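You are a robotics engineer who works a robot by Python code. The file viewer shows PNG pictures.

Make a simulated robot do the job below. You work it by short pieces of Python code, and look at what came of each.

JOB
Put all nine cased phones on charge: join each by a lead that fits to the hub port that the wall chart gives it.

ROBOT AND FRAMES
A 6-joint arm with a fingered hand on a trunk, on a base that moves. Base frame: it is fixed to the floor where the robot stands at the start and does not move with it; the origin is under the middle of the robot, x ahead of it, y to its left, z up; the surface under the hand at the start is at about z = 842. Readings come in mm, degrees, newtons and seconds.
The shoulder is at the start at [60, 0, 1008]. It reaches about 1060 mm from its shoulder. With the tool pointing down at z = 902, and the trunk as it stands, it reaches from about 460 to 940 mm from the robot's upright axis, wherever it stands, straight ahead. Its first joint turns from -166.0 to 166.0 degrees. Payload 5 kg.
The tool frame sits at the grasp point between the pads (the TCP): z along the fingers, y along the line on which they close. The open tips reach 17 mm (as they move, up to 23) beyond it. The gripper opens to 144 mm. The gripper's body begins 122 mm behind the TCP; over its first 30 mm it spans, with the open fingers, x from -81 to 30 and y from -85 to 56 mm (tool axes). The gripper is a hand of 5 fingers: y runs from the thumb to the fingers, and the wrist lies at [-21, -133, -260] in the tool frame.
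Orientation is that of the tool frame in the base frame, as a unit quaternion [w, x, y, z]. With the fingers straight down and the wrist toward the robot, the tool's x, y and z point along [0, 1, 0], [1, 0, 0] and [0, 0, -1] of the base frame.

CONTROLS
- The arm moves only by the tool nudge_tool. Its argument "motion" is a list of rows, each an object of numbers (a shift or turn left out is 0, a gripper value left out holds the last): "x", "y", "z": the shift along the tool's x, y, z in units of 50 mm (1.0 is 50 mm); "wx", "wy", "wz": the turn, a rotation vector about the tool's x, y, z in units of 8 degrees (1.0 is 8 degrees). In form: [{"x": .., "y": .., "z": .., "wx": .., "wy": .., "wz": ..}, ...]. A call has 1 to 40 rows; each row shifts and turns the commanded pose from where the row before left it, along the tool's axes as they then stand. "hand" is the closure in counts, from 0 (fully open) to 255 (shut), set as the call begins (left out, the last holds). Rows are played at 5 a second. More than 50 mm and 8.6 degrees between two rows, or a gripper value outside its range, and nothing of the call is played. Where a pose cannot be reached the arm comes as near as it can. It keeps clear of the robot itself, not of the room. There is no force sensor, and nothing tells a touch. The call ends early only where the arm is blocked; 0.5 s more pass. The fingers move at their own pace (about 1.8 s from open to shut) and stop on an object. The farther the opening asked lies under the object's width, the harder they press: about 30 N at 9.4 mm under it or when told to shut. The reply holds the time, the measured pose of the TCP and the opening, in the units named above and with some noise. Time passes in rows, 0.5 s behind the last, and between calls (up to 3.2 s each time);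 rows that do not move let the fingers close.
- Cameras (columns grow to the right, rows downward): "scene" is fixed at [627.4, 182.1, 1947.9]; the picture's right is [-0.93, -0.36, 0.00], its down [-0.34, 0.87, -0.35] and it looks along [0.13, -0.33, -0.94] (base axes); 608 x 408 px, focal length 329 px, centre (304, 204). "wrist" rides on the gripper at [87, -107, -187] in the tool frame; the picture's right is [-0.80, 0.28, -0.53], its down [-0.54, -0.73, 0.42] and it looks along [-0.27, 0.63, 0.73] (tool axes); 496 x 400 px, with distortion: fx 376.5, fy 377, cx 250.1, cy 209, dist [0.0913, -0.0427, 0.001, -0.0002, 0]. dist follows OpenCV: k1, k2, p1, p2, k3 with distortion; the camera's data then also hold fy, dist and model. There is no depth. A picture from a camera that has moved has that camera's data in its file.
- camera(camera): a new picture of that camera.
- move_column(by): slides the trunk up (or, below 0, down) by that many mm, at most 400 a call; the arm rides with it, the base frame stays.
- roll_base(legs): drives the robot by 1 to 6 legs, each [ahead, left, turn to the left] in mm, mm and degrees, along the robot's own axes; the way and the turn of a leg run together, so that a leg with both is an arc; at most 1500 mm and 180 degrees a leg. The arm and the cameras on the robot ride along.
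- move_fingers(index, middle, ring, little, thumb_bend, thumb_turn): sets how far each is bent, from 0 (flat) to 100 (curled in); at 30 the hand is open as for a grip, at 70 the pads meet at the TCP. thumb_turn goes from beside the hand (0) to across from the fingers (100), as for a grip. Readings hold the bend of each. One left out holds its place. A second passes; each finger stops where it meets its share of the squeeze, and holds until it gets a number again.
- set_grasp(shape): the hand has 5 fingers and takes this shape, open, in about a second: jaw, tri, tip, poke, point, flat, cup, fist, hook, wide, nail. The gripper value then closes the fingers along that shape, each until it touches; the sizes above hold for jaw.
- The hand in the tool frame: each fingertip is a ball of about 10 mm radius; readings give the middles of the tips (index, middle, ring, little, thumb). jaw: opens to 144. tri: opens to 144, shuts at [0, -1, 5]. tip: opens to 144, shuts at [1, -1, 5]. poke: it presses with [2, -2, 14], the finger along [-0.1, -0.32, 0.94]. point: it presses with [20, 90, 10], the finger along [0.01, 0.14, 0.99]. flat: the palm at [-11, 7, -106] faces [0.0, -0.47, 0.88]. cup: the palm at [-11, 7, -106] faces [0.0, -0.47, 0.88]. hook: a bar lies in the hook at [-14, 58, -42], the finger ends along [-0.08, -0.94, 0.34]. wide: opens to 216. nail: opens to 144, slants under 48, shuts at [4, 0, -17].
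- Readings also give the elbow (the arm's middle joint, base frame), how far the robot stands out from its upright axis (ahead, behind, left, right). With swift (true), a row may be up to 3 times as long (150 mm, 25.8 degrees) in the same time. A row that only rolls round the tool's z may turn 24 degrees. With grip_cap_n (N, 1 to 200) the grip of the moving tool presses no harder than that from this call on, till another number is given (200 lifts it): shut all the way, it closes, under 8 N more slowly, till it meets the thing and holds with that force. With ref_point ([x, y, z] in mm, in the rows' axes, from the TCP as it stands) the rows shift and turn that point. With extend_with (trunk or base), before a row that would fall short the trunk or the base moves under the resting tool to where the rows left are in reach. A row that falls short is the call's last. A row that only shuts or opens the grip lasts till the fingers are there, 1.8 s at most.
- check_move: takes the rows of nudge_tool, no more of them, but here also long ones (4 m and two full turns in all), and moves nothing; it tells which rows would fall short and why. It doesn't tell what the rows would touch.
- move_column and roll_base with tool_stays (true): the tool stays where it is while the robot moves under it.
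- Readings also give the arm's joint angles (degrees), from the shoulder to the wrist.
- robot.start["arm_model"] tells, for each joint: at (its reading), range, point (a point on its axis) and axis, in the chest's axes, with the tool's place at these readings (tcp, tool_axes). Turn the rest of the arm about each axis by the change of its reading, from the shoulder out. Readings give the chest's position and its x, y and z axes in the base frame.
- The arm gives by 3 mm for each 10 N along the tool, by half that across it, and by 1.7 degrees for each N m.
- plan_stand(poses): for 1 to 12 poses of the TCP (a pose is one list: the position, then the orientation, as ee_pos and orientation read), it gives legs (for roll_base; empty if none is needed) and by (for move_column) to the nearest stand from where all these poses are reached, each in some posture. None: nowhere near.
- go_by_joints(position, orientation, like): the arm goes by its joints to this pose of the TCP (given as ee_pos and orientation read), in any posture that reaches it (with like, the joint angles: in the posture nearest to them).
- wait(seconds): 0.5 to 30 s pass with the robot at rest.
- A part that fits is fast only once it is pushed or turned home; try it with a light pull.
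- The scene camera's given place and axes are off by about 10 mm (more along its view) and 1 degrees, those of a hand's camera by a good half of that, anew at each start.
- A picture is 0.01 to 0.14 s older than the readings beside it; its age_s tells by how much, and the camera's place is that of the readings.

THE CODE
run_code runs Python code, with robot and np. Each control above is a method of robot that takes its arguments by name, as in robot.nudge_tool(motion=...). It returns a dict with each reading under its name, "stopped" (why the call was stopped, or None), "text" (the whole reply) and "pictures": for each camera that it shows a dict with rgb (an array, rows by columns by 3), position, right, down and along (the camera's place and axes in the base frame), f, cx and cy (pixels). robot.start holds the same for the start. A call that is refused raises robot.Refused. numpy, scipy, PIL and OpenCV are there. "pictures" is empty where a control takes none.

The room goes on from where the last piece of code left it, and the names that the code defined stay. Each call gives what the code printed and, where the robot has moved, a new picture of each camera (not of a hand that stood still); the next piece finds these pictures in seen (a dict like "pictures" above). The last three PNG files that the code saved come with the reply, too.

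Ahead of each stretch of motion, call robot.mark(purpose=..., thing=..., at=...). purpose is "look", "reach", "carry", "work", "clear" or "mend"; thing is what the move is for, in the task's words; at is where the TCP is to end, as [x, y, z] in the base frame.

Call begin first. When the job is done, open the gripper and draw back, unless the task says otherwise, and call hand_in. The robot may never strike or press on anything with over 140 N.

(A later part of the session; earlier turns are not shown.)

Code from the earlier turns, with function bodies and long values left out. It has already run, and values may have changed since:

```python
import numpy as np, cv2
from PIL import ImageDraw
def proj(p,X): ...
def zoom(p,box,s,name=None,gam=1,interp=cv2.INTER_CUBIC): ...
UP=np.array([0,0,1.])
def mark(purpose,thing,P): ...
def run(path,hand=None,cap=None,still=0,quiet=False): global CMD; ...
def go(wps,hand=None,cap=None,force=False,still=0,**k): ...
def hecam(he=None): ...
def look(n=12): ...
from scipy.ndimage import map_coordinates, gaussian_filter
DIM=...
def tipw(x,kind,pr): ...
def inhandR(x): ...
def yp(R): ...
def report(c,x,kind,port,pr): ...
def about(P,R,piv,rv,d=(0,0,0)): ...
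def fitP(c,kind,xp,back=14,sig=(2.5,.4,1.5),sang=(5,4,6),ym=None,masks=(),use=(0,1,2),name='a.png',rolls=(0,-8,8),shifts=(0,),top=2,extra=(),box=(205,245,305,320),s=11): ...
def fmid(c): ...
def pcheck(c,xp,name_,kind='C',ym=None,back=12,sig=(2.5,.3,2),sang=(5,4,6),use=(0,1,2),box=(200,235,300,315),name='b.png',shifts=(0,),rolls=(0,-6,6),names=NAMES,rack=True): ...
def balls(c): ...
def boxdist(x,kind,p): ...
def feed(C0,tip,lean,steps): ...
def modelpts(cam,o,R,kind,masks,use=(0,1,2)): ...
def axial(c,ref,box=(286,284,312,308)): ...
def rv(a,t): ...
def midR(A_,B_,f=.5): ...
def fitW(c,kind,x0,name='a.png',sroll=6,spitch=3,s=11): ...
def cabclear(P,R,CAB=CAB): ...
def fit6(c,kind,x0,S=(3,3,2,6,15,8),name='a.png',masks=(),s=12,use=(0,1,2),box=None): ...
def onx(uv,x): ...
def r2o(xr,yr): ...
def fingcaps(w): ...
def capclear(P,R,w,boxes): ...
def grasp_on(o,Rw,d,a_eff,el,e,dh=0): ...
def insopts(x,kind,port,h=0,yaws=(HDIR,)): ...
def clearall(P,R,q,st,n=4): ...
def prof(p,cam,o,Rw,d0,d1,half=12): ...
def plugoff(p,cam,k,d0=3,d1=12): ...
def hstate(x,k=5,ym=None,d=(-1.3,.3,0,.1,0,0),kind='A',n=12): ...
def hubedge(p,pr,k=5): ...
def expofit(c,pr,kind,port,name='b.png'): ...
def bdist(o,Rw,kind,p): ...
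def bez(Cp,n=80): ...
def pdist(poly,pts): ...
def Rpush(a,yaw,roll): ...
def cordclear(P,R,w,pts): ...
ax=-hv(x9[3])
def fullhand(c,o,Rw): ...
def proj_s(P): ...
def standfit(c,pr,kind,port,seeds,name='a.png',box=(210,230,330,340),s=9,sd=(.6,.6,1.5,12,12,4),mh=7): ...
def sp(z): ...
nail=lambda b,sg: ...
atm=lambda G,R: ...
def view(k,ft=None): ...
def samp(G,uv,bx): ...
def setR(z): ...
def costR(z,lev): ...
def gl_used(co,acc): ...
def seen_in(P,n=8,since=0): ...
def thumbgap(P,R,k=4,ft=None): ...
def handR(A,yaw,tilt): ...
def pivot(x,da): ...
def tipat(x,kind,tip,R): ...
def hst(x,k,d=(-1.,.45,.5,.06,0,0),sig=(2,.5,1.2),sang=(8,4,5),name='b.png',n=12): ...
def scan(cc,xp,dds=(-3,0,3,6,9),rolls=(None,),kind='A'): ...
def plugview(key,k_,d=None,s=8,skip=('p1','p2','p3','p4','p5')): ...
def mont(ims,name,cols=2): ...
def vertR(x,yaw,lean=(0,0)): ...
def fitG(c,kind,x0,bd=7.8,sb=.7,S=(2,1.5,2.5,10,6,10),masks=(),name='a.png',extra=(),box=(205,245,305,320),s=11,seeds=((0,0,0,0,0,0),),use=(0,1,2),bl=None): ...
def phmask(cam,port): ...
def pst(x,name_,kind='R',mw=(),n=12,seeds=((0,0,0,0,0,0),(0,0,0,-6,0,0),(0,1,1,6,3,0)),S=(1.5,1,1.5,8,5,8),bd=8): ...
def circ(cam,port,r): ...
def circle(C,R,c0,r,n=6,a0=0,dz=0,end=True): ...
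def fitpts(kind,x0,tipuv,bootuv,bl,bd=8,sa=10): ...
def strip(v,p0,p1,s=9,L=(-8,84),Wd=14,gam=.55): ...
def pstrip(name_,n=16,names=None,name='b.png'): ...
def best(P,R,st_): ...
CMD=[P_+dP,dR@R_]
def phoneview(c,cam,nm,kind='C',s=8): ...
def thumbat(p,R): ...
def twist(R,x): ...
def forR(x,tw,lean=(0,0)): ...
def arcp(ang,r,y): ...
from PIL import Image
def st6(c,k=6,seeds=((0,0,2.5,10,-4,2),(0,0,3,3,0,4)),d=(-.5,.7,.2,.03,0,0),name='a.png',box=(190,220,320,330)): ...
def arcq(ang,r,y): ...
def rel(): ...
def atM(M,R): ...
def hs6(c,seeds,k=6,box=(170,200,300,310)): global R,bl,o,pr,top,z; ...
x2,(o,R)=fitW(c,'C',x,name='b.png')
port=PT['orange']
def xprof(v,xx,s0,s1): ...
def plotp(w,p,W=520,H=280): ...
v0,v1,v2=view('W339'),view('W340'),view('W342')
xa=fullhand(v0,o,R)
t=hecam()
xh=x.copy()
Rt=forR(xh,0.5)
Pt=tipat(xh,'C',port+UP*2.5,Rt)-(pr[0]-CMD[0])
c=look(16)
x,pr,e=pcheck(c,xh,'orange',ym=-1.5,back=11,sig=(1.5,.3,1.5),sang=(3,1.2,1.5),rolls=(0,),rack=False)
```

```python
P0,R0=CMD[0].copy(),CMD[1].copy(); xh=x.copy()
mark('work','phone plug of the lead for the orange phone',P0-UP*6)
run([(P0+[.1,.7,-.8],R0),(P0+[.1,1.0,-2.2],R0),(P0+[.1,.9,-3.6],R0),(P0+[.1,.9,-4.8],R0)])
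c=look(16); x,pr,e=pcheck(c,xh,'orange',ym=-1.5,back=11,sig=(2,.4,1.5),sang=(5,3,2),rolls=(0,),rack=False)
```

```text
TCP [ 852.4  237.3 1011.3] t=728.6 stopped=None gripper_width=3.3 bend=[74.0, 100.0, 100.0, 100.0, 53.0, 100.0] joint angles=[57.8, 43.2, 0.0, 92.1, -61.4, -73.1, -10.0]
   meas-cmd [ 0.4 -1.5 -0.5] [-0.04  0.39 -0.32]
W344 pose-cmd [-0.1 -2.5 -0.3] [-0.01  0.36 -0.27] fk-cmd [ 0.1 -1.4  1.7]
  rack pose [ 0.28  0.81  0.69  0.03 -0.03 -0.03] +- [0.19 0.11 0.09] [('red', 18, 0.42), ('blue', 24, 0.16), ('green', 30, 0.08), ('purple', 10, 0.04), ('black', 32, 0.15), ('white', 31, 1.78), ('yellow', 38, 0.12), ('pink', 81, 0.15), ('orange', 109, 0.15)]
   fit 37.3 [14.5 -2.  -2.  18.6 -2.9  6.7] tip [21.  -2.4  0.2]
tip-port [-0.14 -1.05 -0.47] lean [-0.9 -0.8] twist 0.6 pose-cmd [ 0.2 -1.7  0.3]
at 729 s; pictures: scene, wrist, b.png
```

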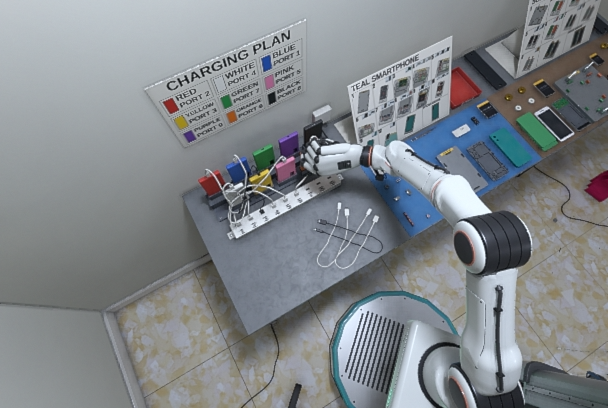

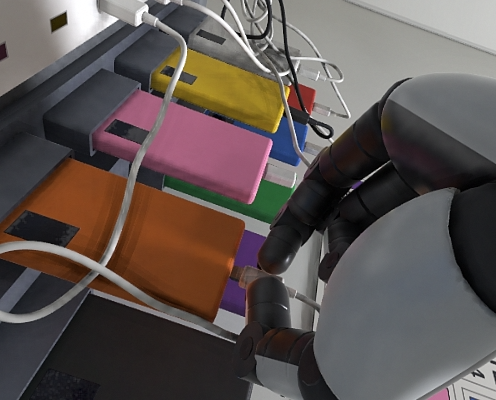

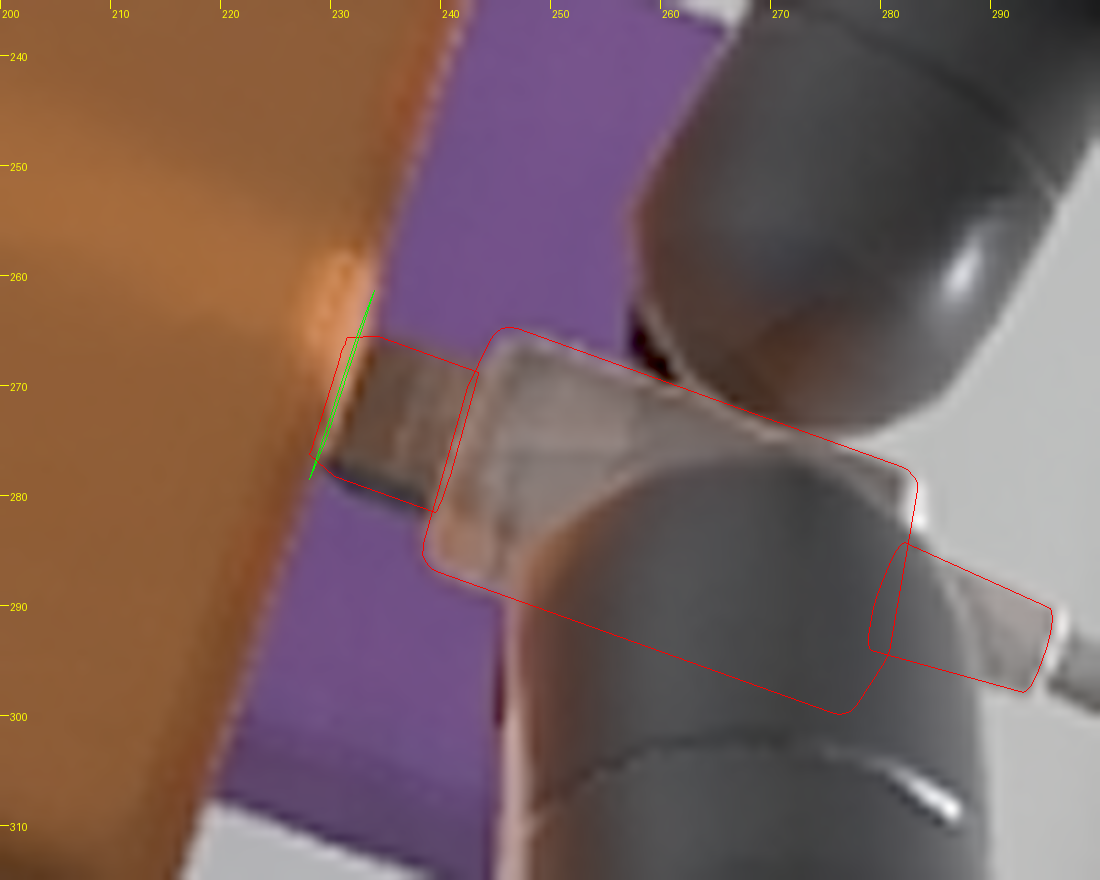

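```python
P0,R0=CMD[0].copy(),CMD[1].copy(); xh=x.copy()
run([(P0+[0,.6,1.2],R0),(P0+[0,1.6,1.8],R0),(P0+[0,1.9,1.8],R0)])
c=look(16); x,pr,e=pcheck(c,xh,'orange',ym=-1.5,back=11,sig=(2,.4,1.5),sang=(5,3,2),rolls=(0,),rack=False)
```

```text
TCP [ 852.1  239.8 1012.1] t=729.7 stopped=None gripper_width=3.5 bend=[74.0, 100.0, 100.0, 100.0, 53.0, 100.0] joint angles=[57.6, 43.1, 0.0, 92.2, -61.4, -72.9, -10.1]
   meas-cmd [ 0.1 -0.9 -1.5] [-0.04  0.39 -0.32]
W345 pose-cmd [ 0.3 -1.9 -1.8] [-0.02  0.43 -0.33] fk-cmd [ 0.2 -1.2  0.1]
  rack pose [ 0.16  0.2   0.65  0.04 -0.04  0.03] +- [0.19 0.11 0.08] [('red', 19, 0.36), ('blue', 23, 0.17), ('green', 30, 0.07), ('purple', 10, 0.08), ('black', 31, 0.1), ('white', 31, 1.68), ('yellow', 40, 0.15), ('pink', 82, 0.19), ('orange', 111, 0.12)]
   fit 33.2 [14.7 -2.1 -1.7 18.1 -2.7  6.5] tip [21.2 -2.4  0.4]
tip-port [ 0.21  0.86 -0.39] lean [-1.4 -0.6] twist 0.8 pose-cmd [ 0.4 -1.7 -1.1]
at 730 s; pictures: scene, wrist, b.png
```

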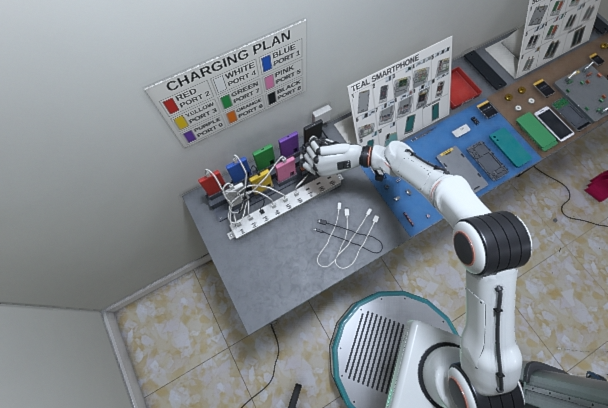

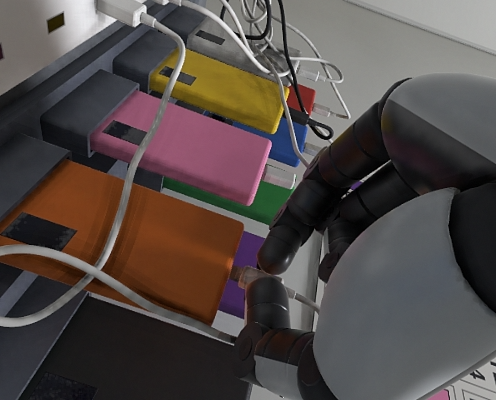

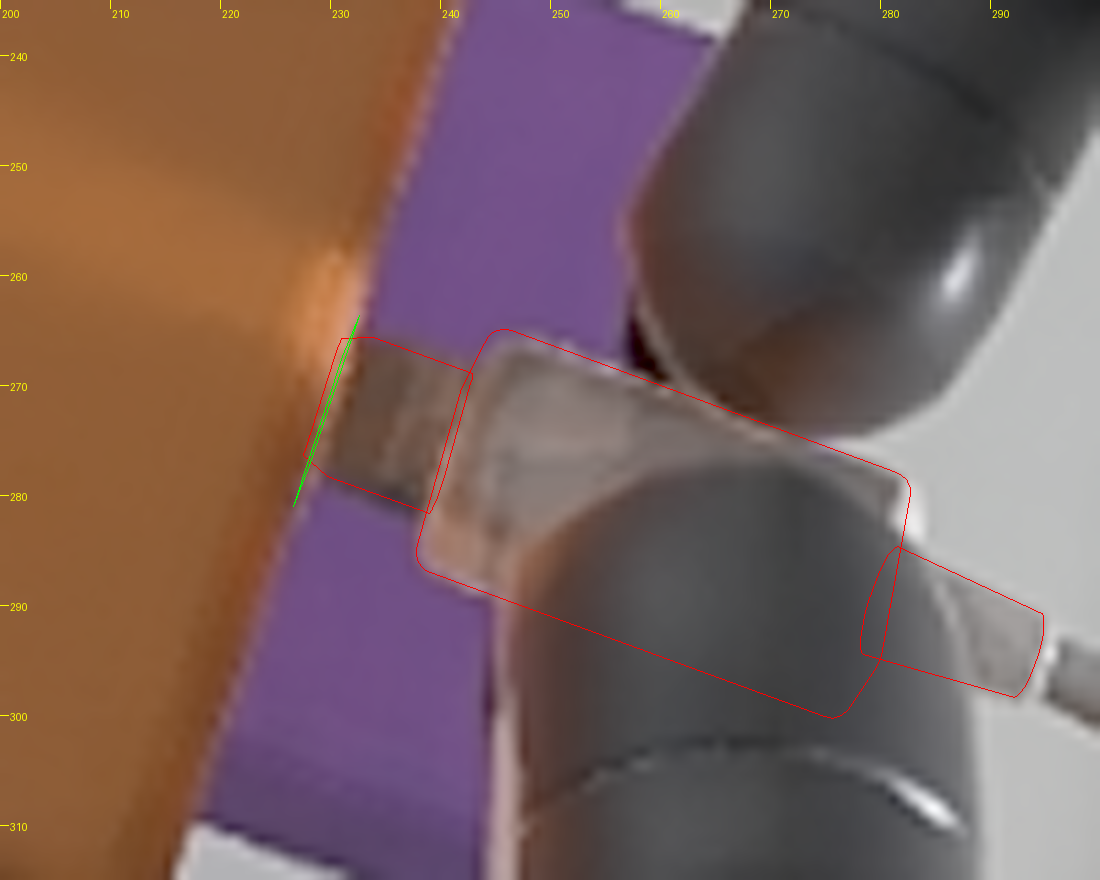

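```python
P0,R0=CMD[0].copy(),CMD[1].copy(); xh=x.copy(); piv=port
run([about(P0,R0,piv,[0,0,w_],np.array([dx_,dy_,-dz_])) for dz_,w_,dx_,dy_ in((1,1.5,0,0),(2,-1.5,0,0),(2.9,0,0,0))])
c=look(16); x,pr,e=pcheck(c,xh,'orange',ym=-1.5,back=11,sig=(2,.4,1.5),sang=(5,3,2),rolls=(0,),rack=False)
```

```text
TCP [ 850.8  239.2 1010.6] t=730.8 stopped=None gripper_width=3.1 bend=[74.0, 100.0, 100.0, 100.0, 53.0, 100.0] joint angles=[57.6, 43.4, 0.0, 92.1, -61.4, -73.1, -10.4]
   meas-cmd [-1.2 -1.5 -0.1] [-0.28  0.26  0.08]
W346 pose-cmd [-0.5 -1.9 -0.4] [-0.24  0.27  0.04] fk-cmd [-0.  -0.6  0.5]
  rack pose [ 0.85  0.52 -0.04  0.08 -0.02 -0.07] +- [0.19 0.12 0.08] [('red', 18, 0.32), ('blue', 23, 0.2), ('green', 28, 0.08), ('purple', 8, 0.06), ('black', 30, 0.16), ('white', 31, 2.1), ('yellow', 40, 0.18), ('pink', 80, 0.17), ('orange', 111, 0.13)]
   fit 21.6 [15.1 -2.1 -1.6 17.3 -3.2  6.4] tip [21.7 -2.5  0.4]
tip-port [ 0.08  0.99 -3.1 ] lean [-2.  -1.4] twist 1.3 pose-cmd [ 0.4 -1.3 -0.5]
at 731 s; pictures: scene, wrist, b.png
```

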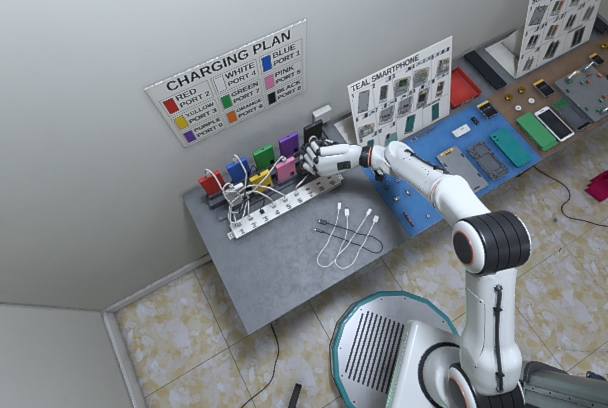

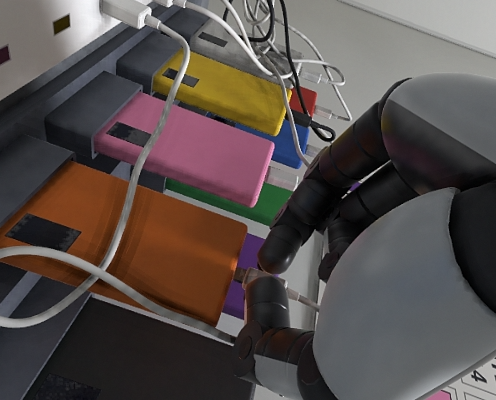

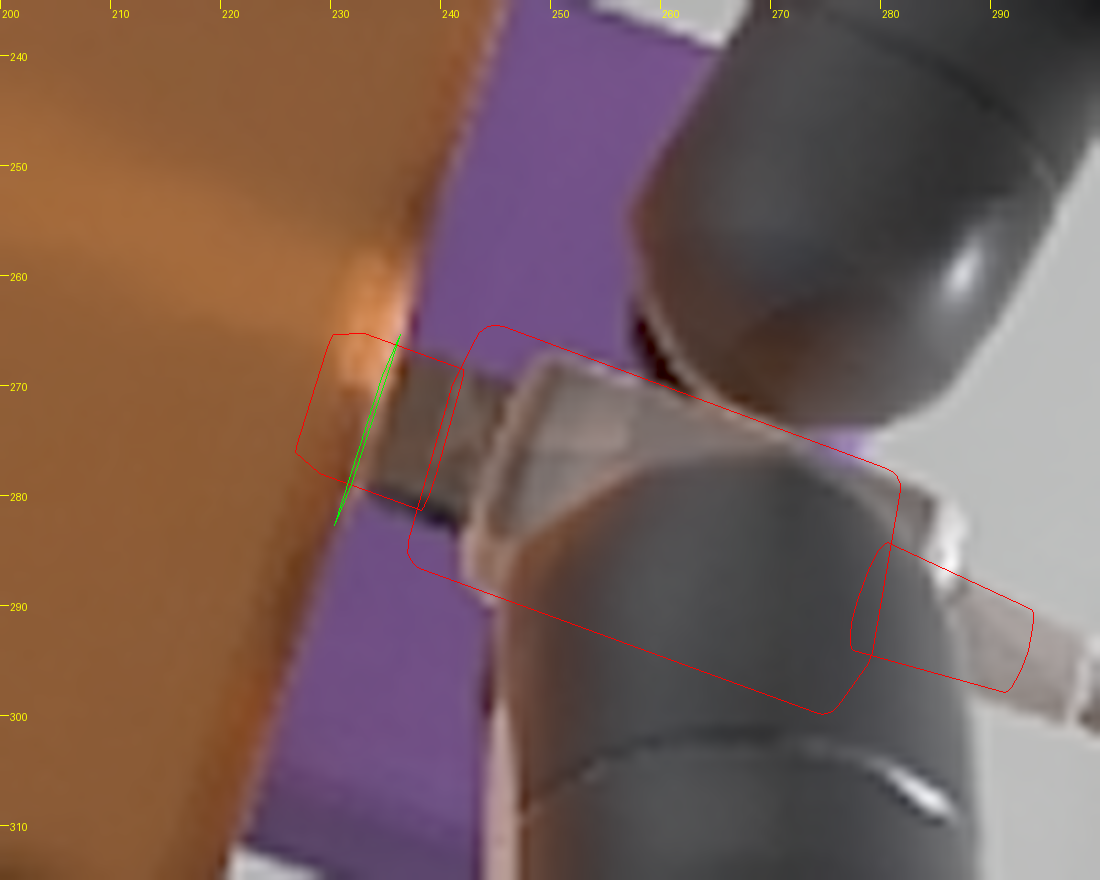

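```python
P0,R0=CMD[0].copy(),CMD[1].copy(); piv=port
xh=x.copy(); xh[:3]-=inhandR(x)[:,0]*3
run([about(P0,R0,piv,[0,0,w_],np.array([dx_,dy_,-dz_])) for dz_,w_,dx_,dy_ in((0,3,-.4,-.3),(0,-3,-.8,-.6),(0,3,-1.1,-.8),(0.1,-2,-1.3,-.9),(0.2,0,-1.3,-.9))])
def pc(xh,nm='orange',kind='C',**k):
    c=look(16); kw=dict(ym=-1.7,back=7,sig=(2.5,.4,1.5),sang=(6,3,2),rolls=(0,),shifts=(0,-2,2),rack=False); kw.update(k)
    return (c,)+pcheck(c,xh,nm,kind,**kw)
c,x,pr,e=pc(xh)
```

```text
TCP [ 850.5  240.3 1009.6] t=732.4 stopped=None gripper_width=3.3 bend=[74.0, 100.0, 100.0, 100.0, 54.0, 100.0] joint angles=[57.6, 43.2, 0.0, 92.5, -61.2, -73.0, -10.8]
   meas-cmd [-0.1  0.5 -0.9] [-0.3   0.18 -0.25]
W347 pose-cmd [-0.1 -0.4 -0.5] [-0.27  0.2  -0.21] fk-cmd [0.2 0.2 0.6]
  rack pose [ 1.08 -0.1   0.32  0.03 -0.04 -0.01] +- [0.19 0.11 0.09] [('red', 19, 0.33), ('blue', 23, 0.19), ('green', 28, 0.1), ('purple', 8, 0.05), ('black', 30, 0.13), ('white', 32, 1.81), ('yellow', 39, 0.21), ('pink', 80, 0.18), ('orange', 108, 0.15)]
   fit 46.7 [11.7 -2.  -2.7 16.8 -1.8  5.6] tip [18.3 -2.2 -0.7]
tip-port [-0.58  1.09  0.53] lean [-2.6 -0.2] twist 1.8 pose-cmd [ 0.9 -0.5 -0.2]
at 732 s; pictures: scene, wrist, b.png
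```

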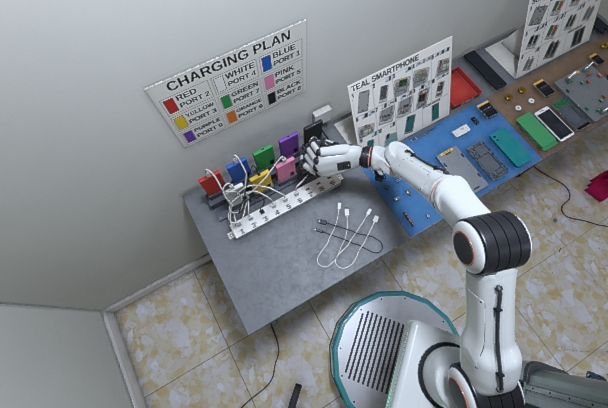

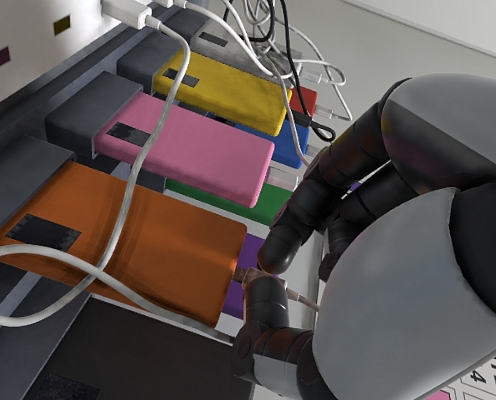

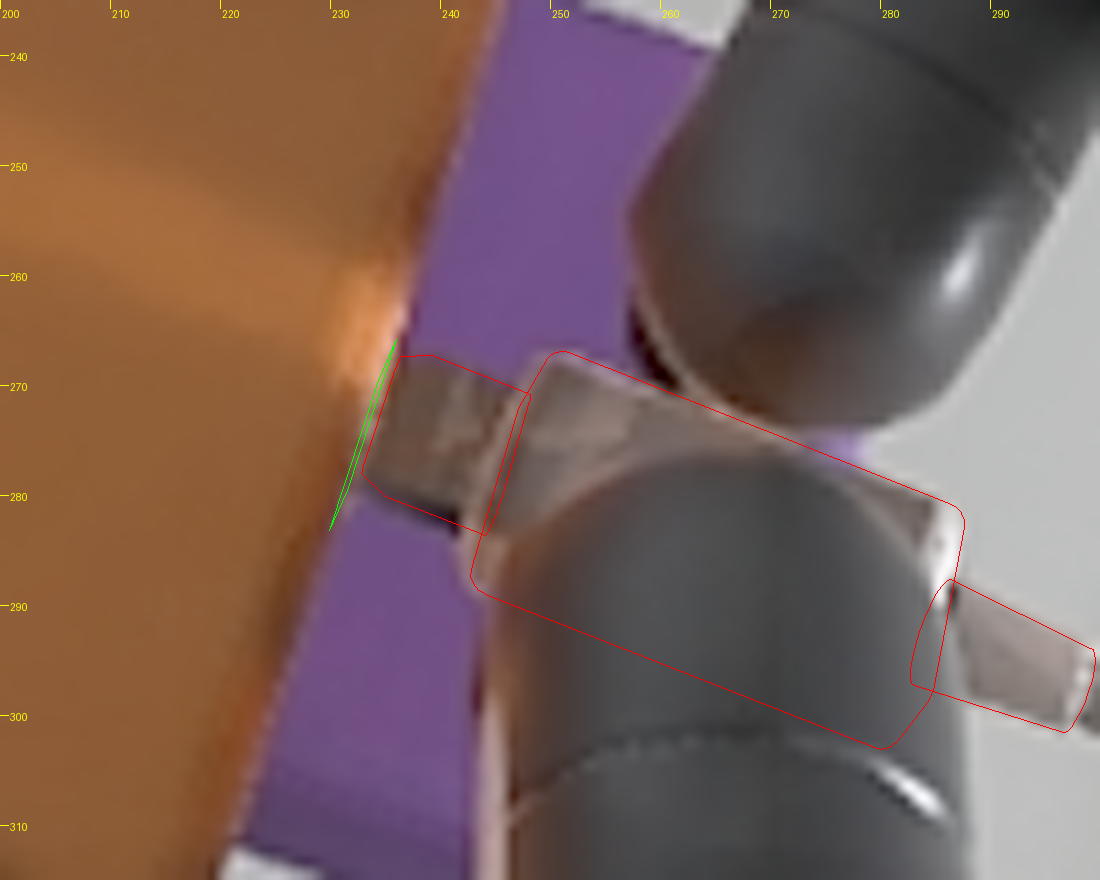

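```python
P0,R0=CMD[0].copy(),CMD[1].copy(); xh=x.copy()
run([about(P0,R0,piv,[0,0,w_],np.array([dx_,dy_,-dz_])) for dz_,w_,dx_,dy_ in((0,0,-.3,-.6),(0,0,-.6,-1.2),(.3,2,-.6,-1.4),(.7,-2,-.6,-1.4),(1.1,0,-.6,-1.4))])
c,x,pr,e=pc(xh)
```

```text
TCP [ 849.6  237.4 1009.7] t=733.9 stopped=None gripper_width=3.4 bend=[74.0, 100.0, 100.0, 100.0, 54.0, 100.0] joint angles=[57.8, 43.2, 0.0, 92.5, -61.4, -73.2, -10.4]
   meas-cmd [-0.5 -1.   0.3] [-0.19  0.4  -0.11]
W348 pose-cmd [-0.6 -1.1  0.7] [-0.18  0.42 -0.17] fk-cmd [-0.4  0.   1.3]
  rack pose [ 1.03 -0.03 -0.05  0.07 -0.03 -0.03] +- [0.2  0.11 0.09] [('red', 18, 0.31), ('blue', 23, 0.22), ('green', 28, 0.09), ('purple', 8, 0.08), ('black', 29, 0.09), ('white', 31, 1.33), ('yellow', 40, 0.15), ('pink', 80, 0.16), ('orange', 107, 0.09)]
   fit 42.6 [11.2 -2.1 -2.  18.3 -3.1  4.7] tip [17.7 -2.5  0.2]
tip-port [-0.74 -1.02  0.52] lean [-1.2 -1.2] twist 2.7 pose-cmd [ 0.4 -1.1  0.6]
at 734 s; pictures: scene, wrist, b.png
```

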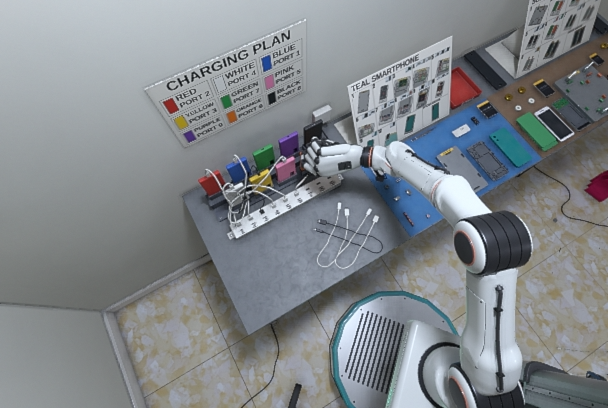

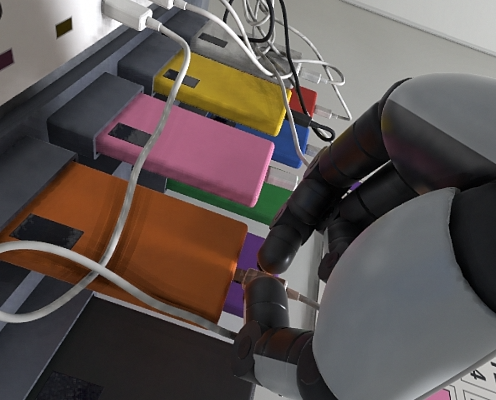

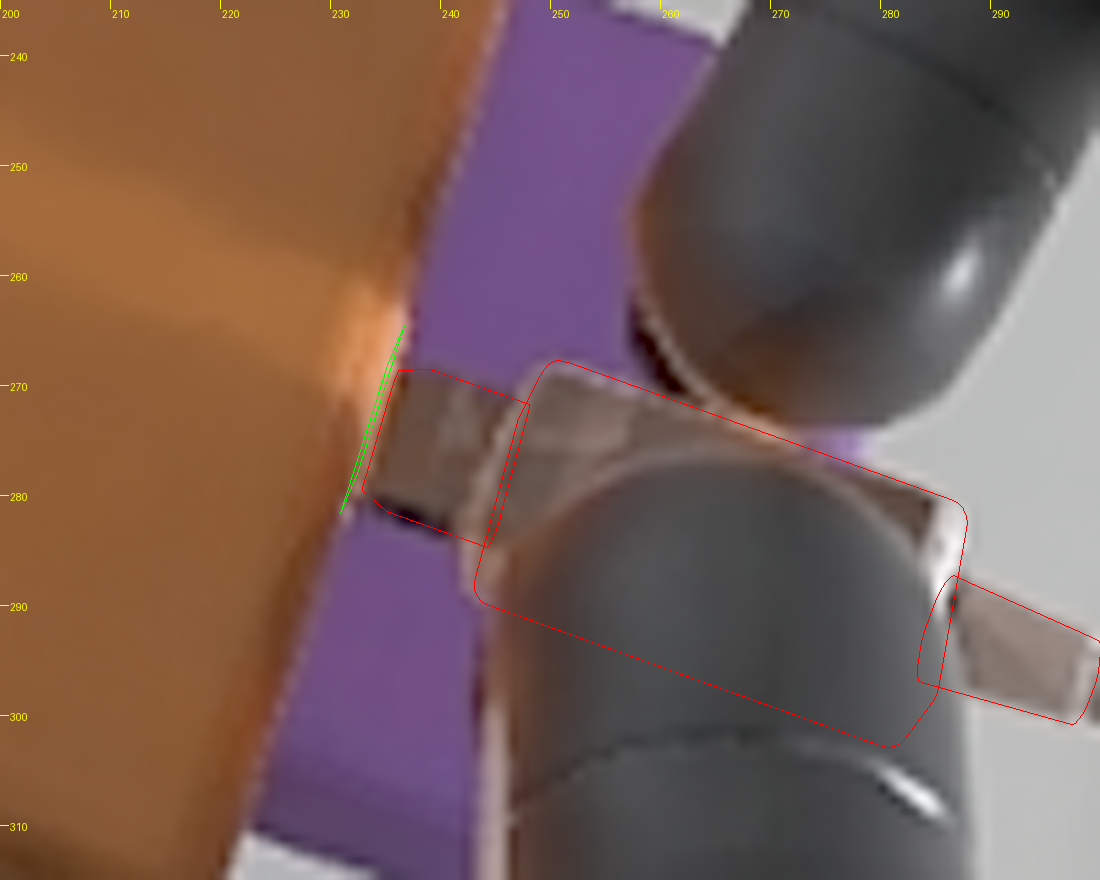

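```python
P0,R0=CMD[0].copy(),CMD[1].copy(); xh=x.copy()
run([about(P0,R0,piv,[0,0,w_],np.array([dx_,dy_,-dz_])) for dz_,w_,dx_,dy_ in((.1,0,-.6,.1),(.3,2,-1.2,.2),(.5,-2,-1.7,.3),(.8,0,-1.9,.3))])
c,x,pr,e=pc(xh)
```

```text
TCP [ 847.   236.7 1008.1] t=735.3 stopped=None gripper_width=3.1 bend=[74.0, 100.0, 100.0, 100.0, 53.0, 100.0] joint angles=[57.9, 43.0, 0.0, 92.9, -61.3, -73.3, -10.5]
   meas-cmd [-1.2 -2.  -0.5] [-0.04  0.46 -0.14]
W349 pose-cmd [-1.6 -1.8  0.1] [-0.02  0.47 -0.14] fk-cmd [-0.4 -0.8  1.9]
  rack pose [ 1.17  0.41 -0.4   0.03  0.01 -0.05] +- [0.2  0.11 0.1 ] [('red', 18, 0.15), ('blue', 19, 0.14), ('green', 27, 0.1), ('purple', 6, 0.04), ('black', 28, 0.05), ('white', 32, 0.99), ('yellow', 39, 0.12), ('pink', 79, 0.17), ('orange', 101, 0.11)]
   fit 38.2 [ 9.7 -2.8  0.4 25.9 -5.4  5.3] tip [15.9 -3.4  3.4]
tip-port [ 0.24 -1.51 -0.61] lean [ 6.5 -2.5] twist 1.5 pose-cmd [-0.4 -1.4 -0.3]
at 735 s; pictures: scene, wrist, b.png
```

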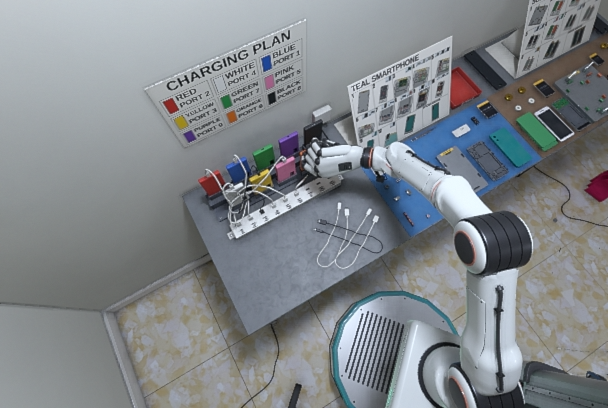

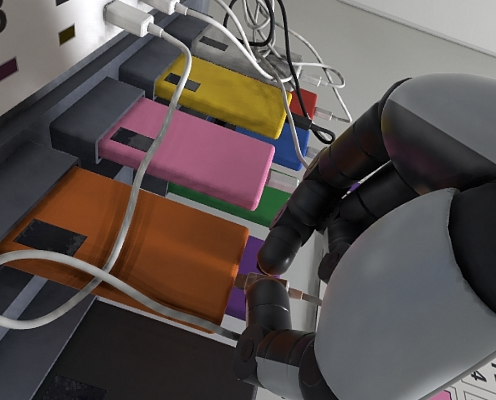

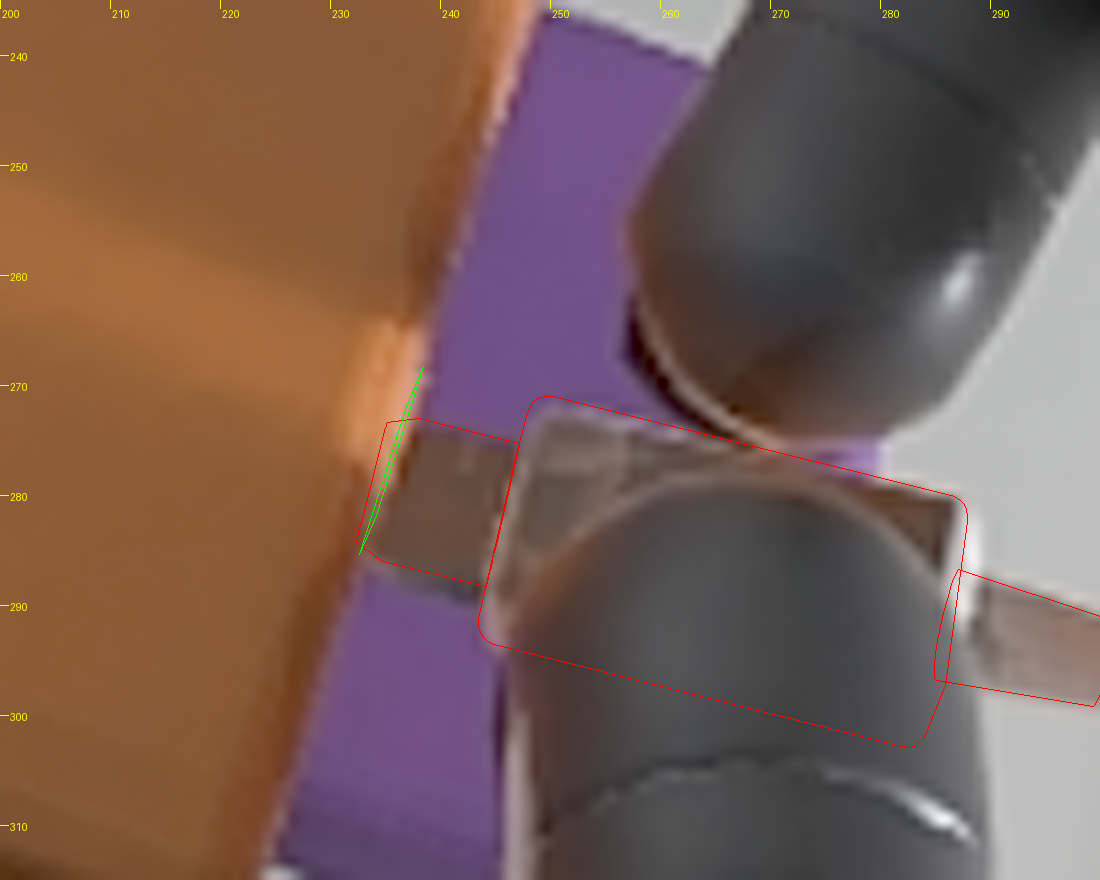

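```python
P0,R0=CMD[0].copy(),CMD[1].copy(); xh=x.copy()
Rt=forR(xh,0.5); tp=tipw(xh,'C',(P0,R0)); Pt=tipat(xh,'C',tp+[-1.0,1.0,3.2],Rt)
run([(P0+UP*1.8,R0),((P0+Pt)/2+UP*1.3,midR(R0,Rt,.5)),(Pt,Rt)],hand=255,cap=18)
c,x,pr,e=pc(xh); print(balls(c),[round(float(boxdist(x,'C',b)),1) for b in balls(c)]); zoom(c,(205,245,305,315),11,'a.png',gam=.6);
```

```text
hand A 25.9 yaw 5.8 tilt 5.4
TCP [ 849.5  238.3 1010.8] t=737.0 stopped=None gripper_width=1.1 bend=[74.0, 100.0, 100.0, 100.0, 53.0, 100.0] joint angles=[57.5, 42.2, 0.0, 90.7, -66.3, -70.6, -0.1]
   meas-cmd [ 0.2 -0.6 -0.7] [-0.16  0.39 -0.13]
W350 pose-cmd [ 0.3 -1.3 -0.8] [-0.1   0.32 -0.15] fk-cmd [ 0.6 -0.7  1.5]
  rack pose [ 0.69  0.64  0.07  0.05 -0.02 -0.  ] +- [0.28 0.22 0.1 ] [('red', 20, 0.39), ('blue', 26, 0.14), ('green', 30, 0.11), ('purple', 10, 0.21), ('black', 6, 1.24), ('white', 33, 0.63), ('yellow', 39, 0.12), ('pink', 81, 0.14), ('orange', 78, 0.22)]
   fit 44.3 [ 9.1 -2.4  1.7 24.  -4.3  5.4] tip [15.3 -3.   4.5]
tip-port [1.97 0.78 2.22] lean [-2.2  0.9] twist 0.3 pose-cmd [ 1.  -0.6 -0.7]
[[  4.9    9.07 -15.5 ]
 [  3.39 -16.02 -16.6 ]] [12.5, 14.3]
at 737 s; pictures: scene, wrist, b.png, a.png
```

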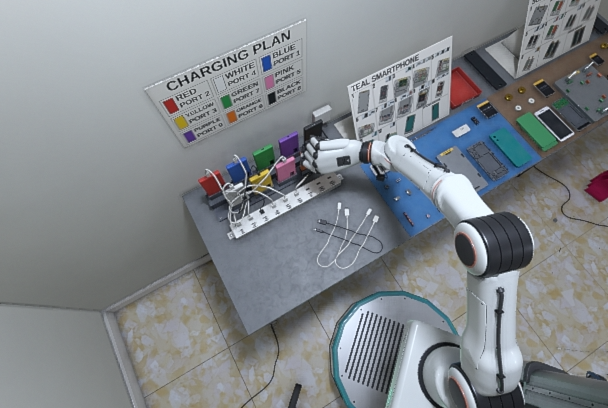

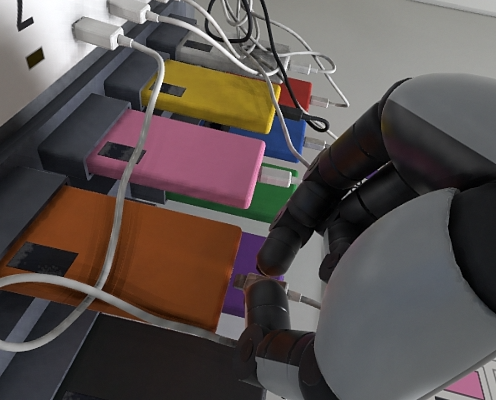

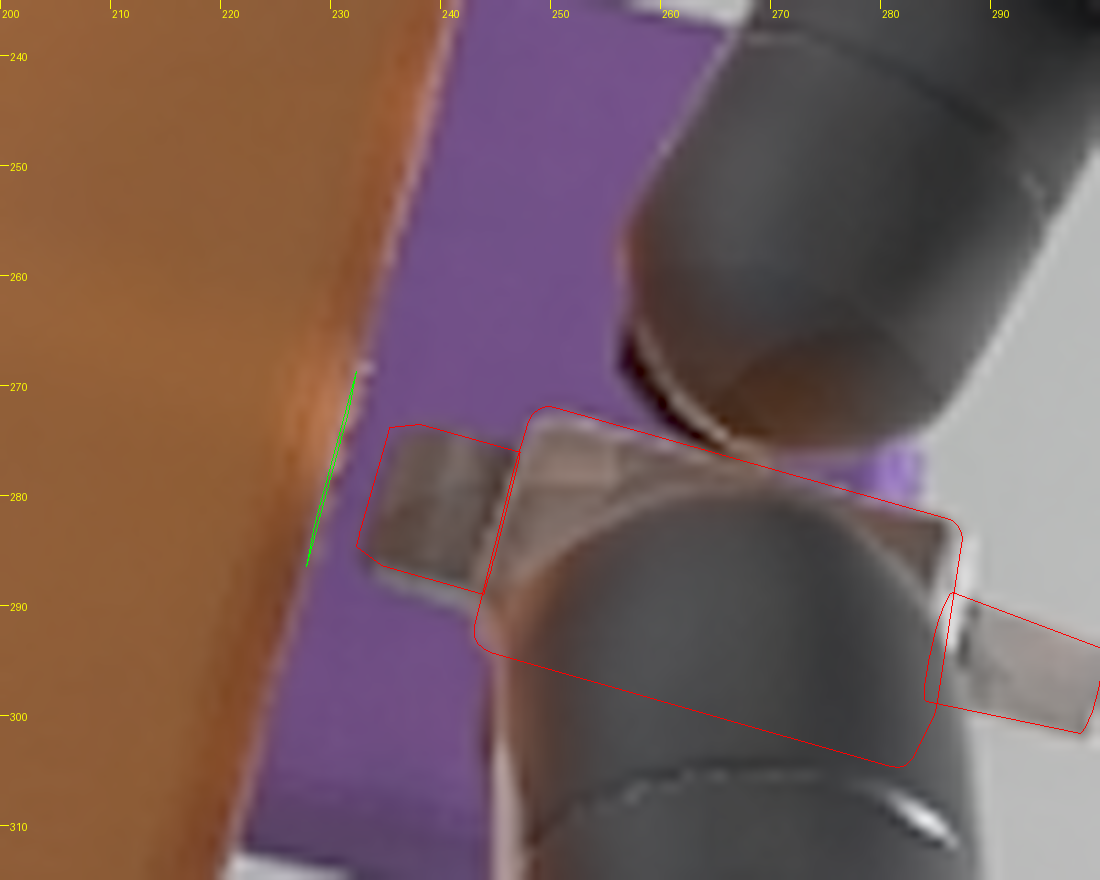

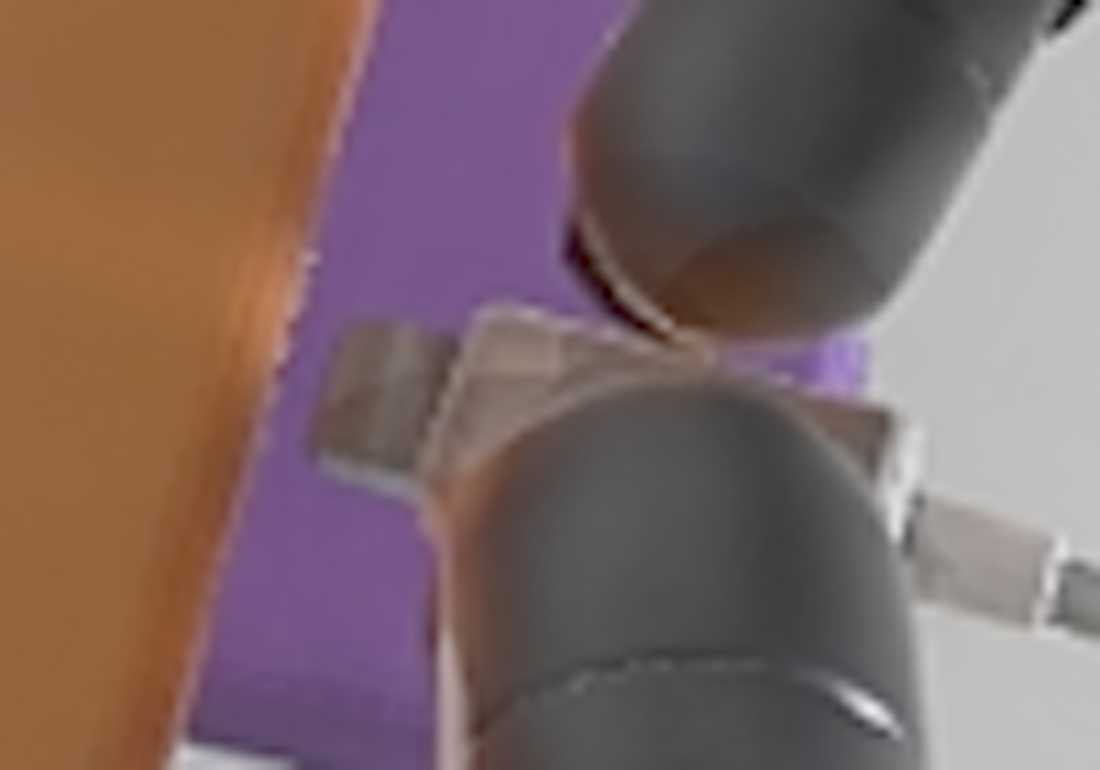

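```python
DIM['C']['rs']=.5; DIM['C']['rb']=.8
def pc(xh,nm='orange',kind='C',off=-.2,c=None,**k):
    c=c or look(16); bl=balls(c); ym=bl[:,1].mean()+off+(bl[:,2].mean()+15.9)*-.85
    kw=dict(ym=ym,back=6,sig=(2.5,.15,2.5),sang=(6,2,2),rolls=(0,),shifts=(0,-2,2),rack=False); kw.update(k)
    x,pr,e=pcheck(c,xh,nm,kind,**kw); print('   ym %.1f'%ym,'boxdist',[round(float(boxdist(x,kind,b)),1) for b in bl]); return c,x,pr,e
xh=x.copy(); xh[:3]+=np.array([-.27,.63,.73])*-2
c,x,pr,e=pc(xh,c=c)
```

```text
rack pose [ 0.69  0.64  0.07  0.05 -0.02 -0.  ] +- [0.28 0.22 0.1 ] [('red', 20, 0.39), ('blue', 26, 0.14), ('green', 30, 0.11), ('purple', 10, 0.21), ('black', 6, 1.24), ('white', 33, 0.63), ('yellow', 39, 0.12), ('pink', 81, 0.14), ('orange', 78, 0.22)]
   fit 43.5 [10.3 -4.1 -0.9 21.5 -5.6  6.3] tip [16.7 -4.7  1.7]
tip-port [-1.05 -1.26  2.09] lean [-4.6 -0.6] twist -0.2 pose-cmd [ 1.  -0.6 -0.7]
   ym -3.5 boxdist [11.0, 11.4]
at 737 s; pictures: b.png
```

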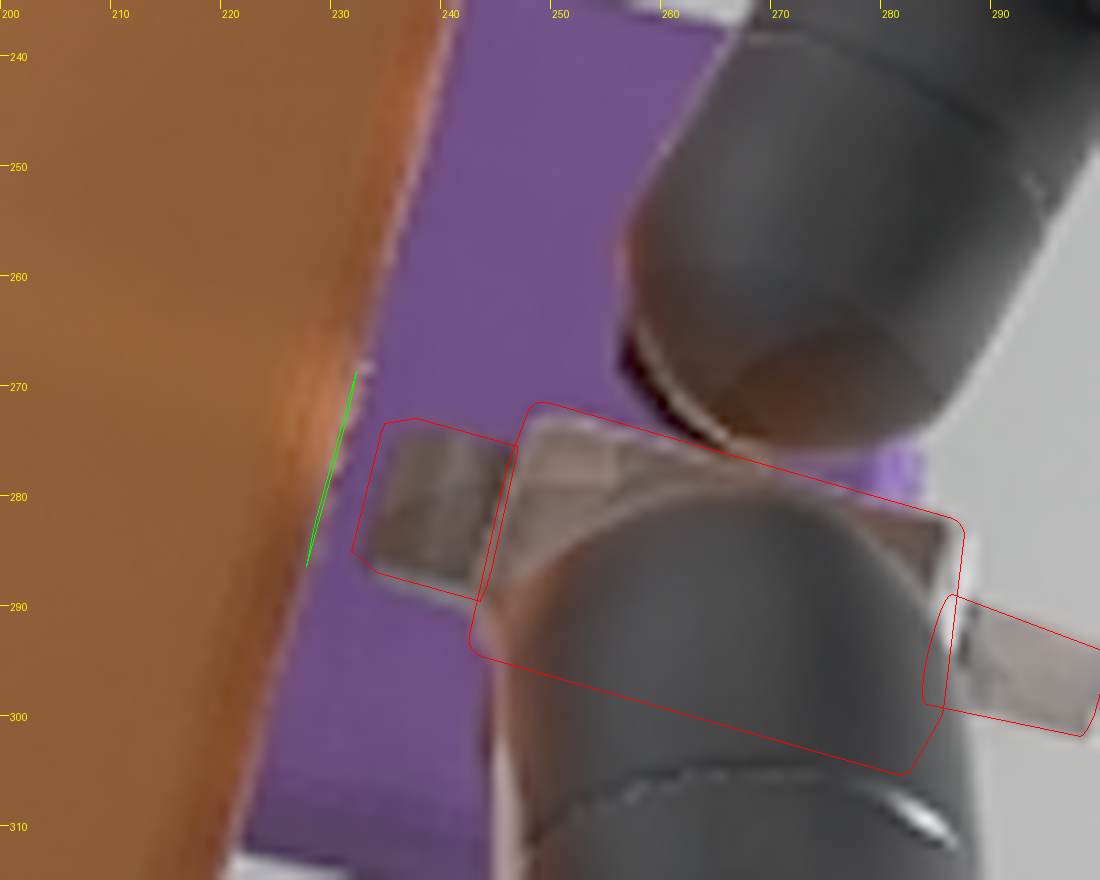

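```python
P0,R0=CMD[0].copy(),CMD[1].copy(); xh=x.copy()
Rt=handR(*( (lambda a:(a[1]-2.5,a[0],a[2]))(yp(R0)) )); print(yp(R0),yp(Rt))
tp=tipw(xh,'C',(P0,R0)); Pt=tipat(xh,'C',tp+[-1.0,.7,-1.6],Rt)
run([((P0+Pt)/2,midR(R0,Rt,.5)),(Pt,Rt)])
def shellpx(c,x,pr,nm,kind='C'):
    "lateral offset (mm, + = picture-down) of the shell's middle from the socket's, by the two outer edges"
    w,p=xprof(c,x,1.5,4.5); g=np.linalg.norm(np.gradient(gaussian_filter(p,(1.5,0)),axis=0),axis=1); bg0,bg1=p[(w>-7)&(w<-5.8)].mean(0),p[(w>5.8)&(w<7)].mean(0)
    chroma=lambda a:np.stack([a[...,0]-a[...,1],a[...,2]-a[...,1]],-1)
    return w,p
c,x,pr,e=pc(xh); plotp(*xprof(c,x,1.5,4.5)).save('a.png')
```

```text
[ 5. 26.  5.] [ 4. 23.  5.]
TCP [ 847.9  238.9 1009.2] t=738.0 stopped=None gripper_width=1.1 bend=[74.0, 100.0, 100.0, 100.0, 53.0, 100.0] joint angles=[57.3, 41.8, 0.0, 93.1, -63.0, -70.5, -4.9]
   meas-cmd [ 0.3 -0.6 -1. ] [-0.22  0.42  0.01]
W351 pose-cmd [-0.3 -1.5 -0.6] [-0.26  0.38 -0.06] fk-cmd [-0.6  0.2  0.3]
  rack pose [0.54 0.77 0.24 0.08 0.01 0.01] +- [0.25 0.17 0.08] [('red', 29, 0.45), ('blue', 25, 0.22), ('green', 30, 0.07), ('purple', 8, 0.15), ('black', 6, 2.4), ('white', 32, 1.49), ('yellow', 41, 0.12), ('pink', 82, 0.11), ('orange', 59, 0.19)]
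   fit 45.2 [10.6 -4.  -0.5 24.7 -3.7  7.2] tip [16.9 -4.4  2.4]
tip-port [-2.28 -0.25  0.52] lean [0.7 1.2] twist -2.3 pose-cmd [ 0.3 -0.7 -0.3]
   ym -3.6 boxdist [10.8, 10.9]
at 738 s; pictures: scene, wrist, b.png, a.png
```

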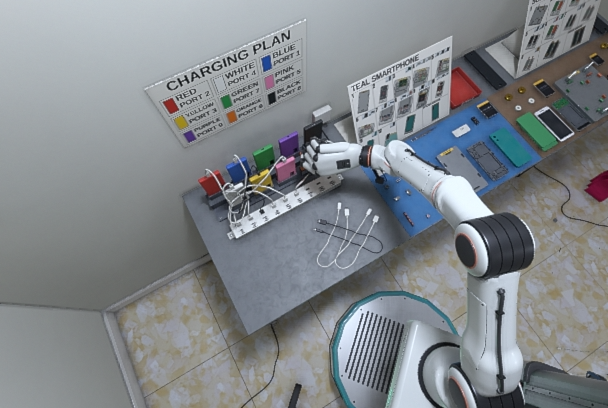

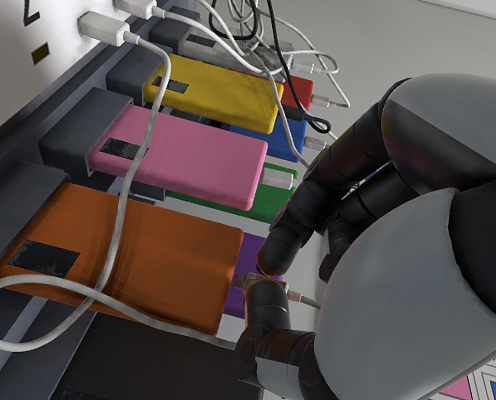

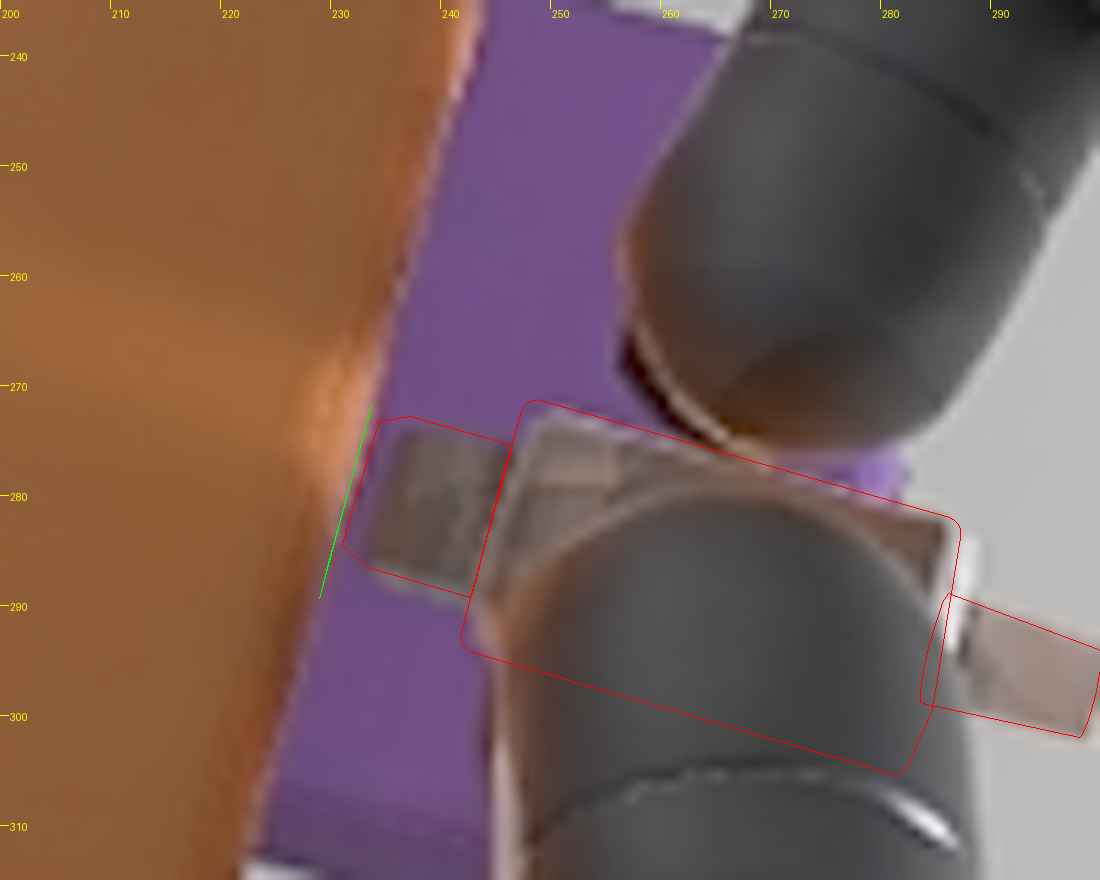

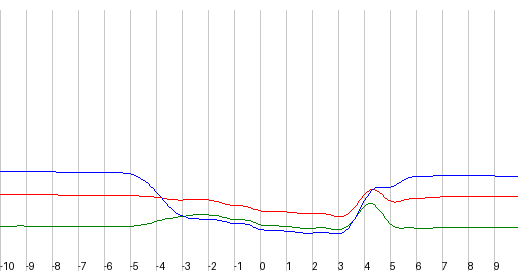

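```python
P0,R0=CMD[0].copy(),CMD[1].copy(); xh=x.copy()
run([(P0+[0,-.1,-1.1],R0),(P0+[0,-.1,-2.2],R0),(P0+[0,-.1,-3.2],R0)])
c,x,pr,e=pc(xh)
```

```text
TCP [ 847.3  239.1 1005.8] t=739.0 stopped=None gripper_width=1.3 bend=[74.0, 100.0, 100.0, 100.0, 53.0, 100.0] joint angles=[57.3, 42.1, 0.0, 93.0, -62.8, -70.6, -5.2]
   meas-cmd [-0.3 -0.4 -1.2] [-0.22  0.42  0.01]
W352 pose-cmd [-0.1 -0.5 -1. ] [-0.18  0.48 -0.01] fk-cmd [-0.1  0.3  1.4]
  rack pose [ 0.55  0.48  0.02  0.03 -0.   -0.01] +- [0.25 0.17 0.08] [('red', 28, 0.46), ('blue', 24, 0.16), ('green', 27, 0.08), ('purple', 4, 0.14), ('white', 32, 0.7), ('yellow', 40, 0.12), ('pink', 81, 0.1), ('orange', 58, 0.14)]
   fit 42.4 [ 8.4 -3.5 -0.7 25.2 -4.   7.8] tip [14.6 -4.   2.3]
tip-port [-1.35  0.6  -1.18] lean [1.1 1. ] twist -3.0 pose-cmd [ 0.4 -0.  -1. ]
   ym -3.1 boxdist [11.3, 10.8]
at 739 s; pictures: scene, wrist, b.png
```

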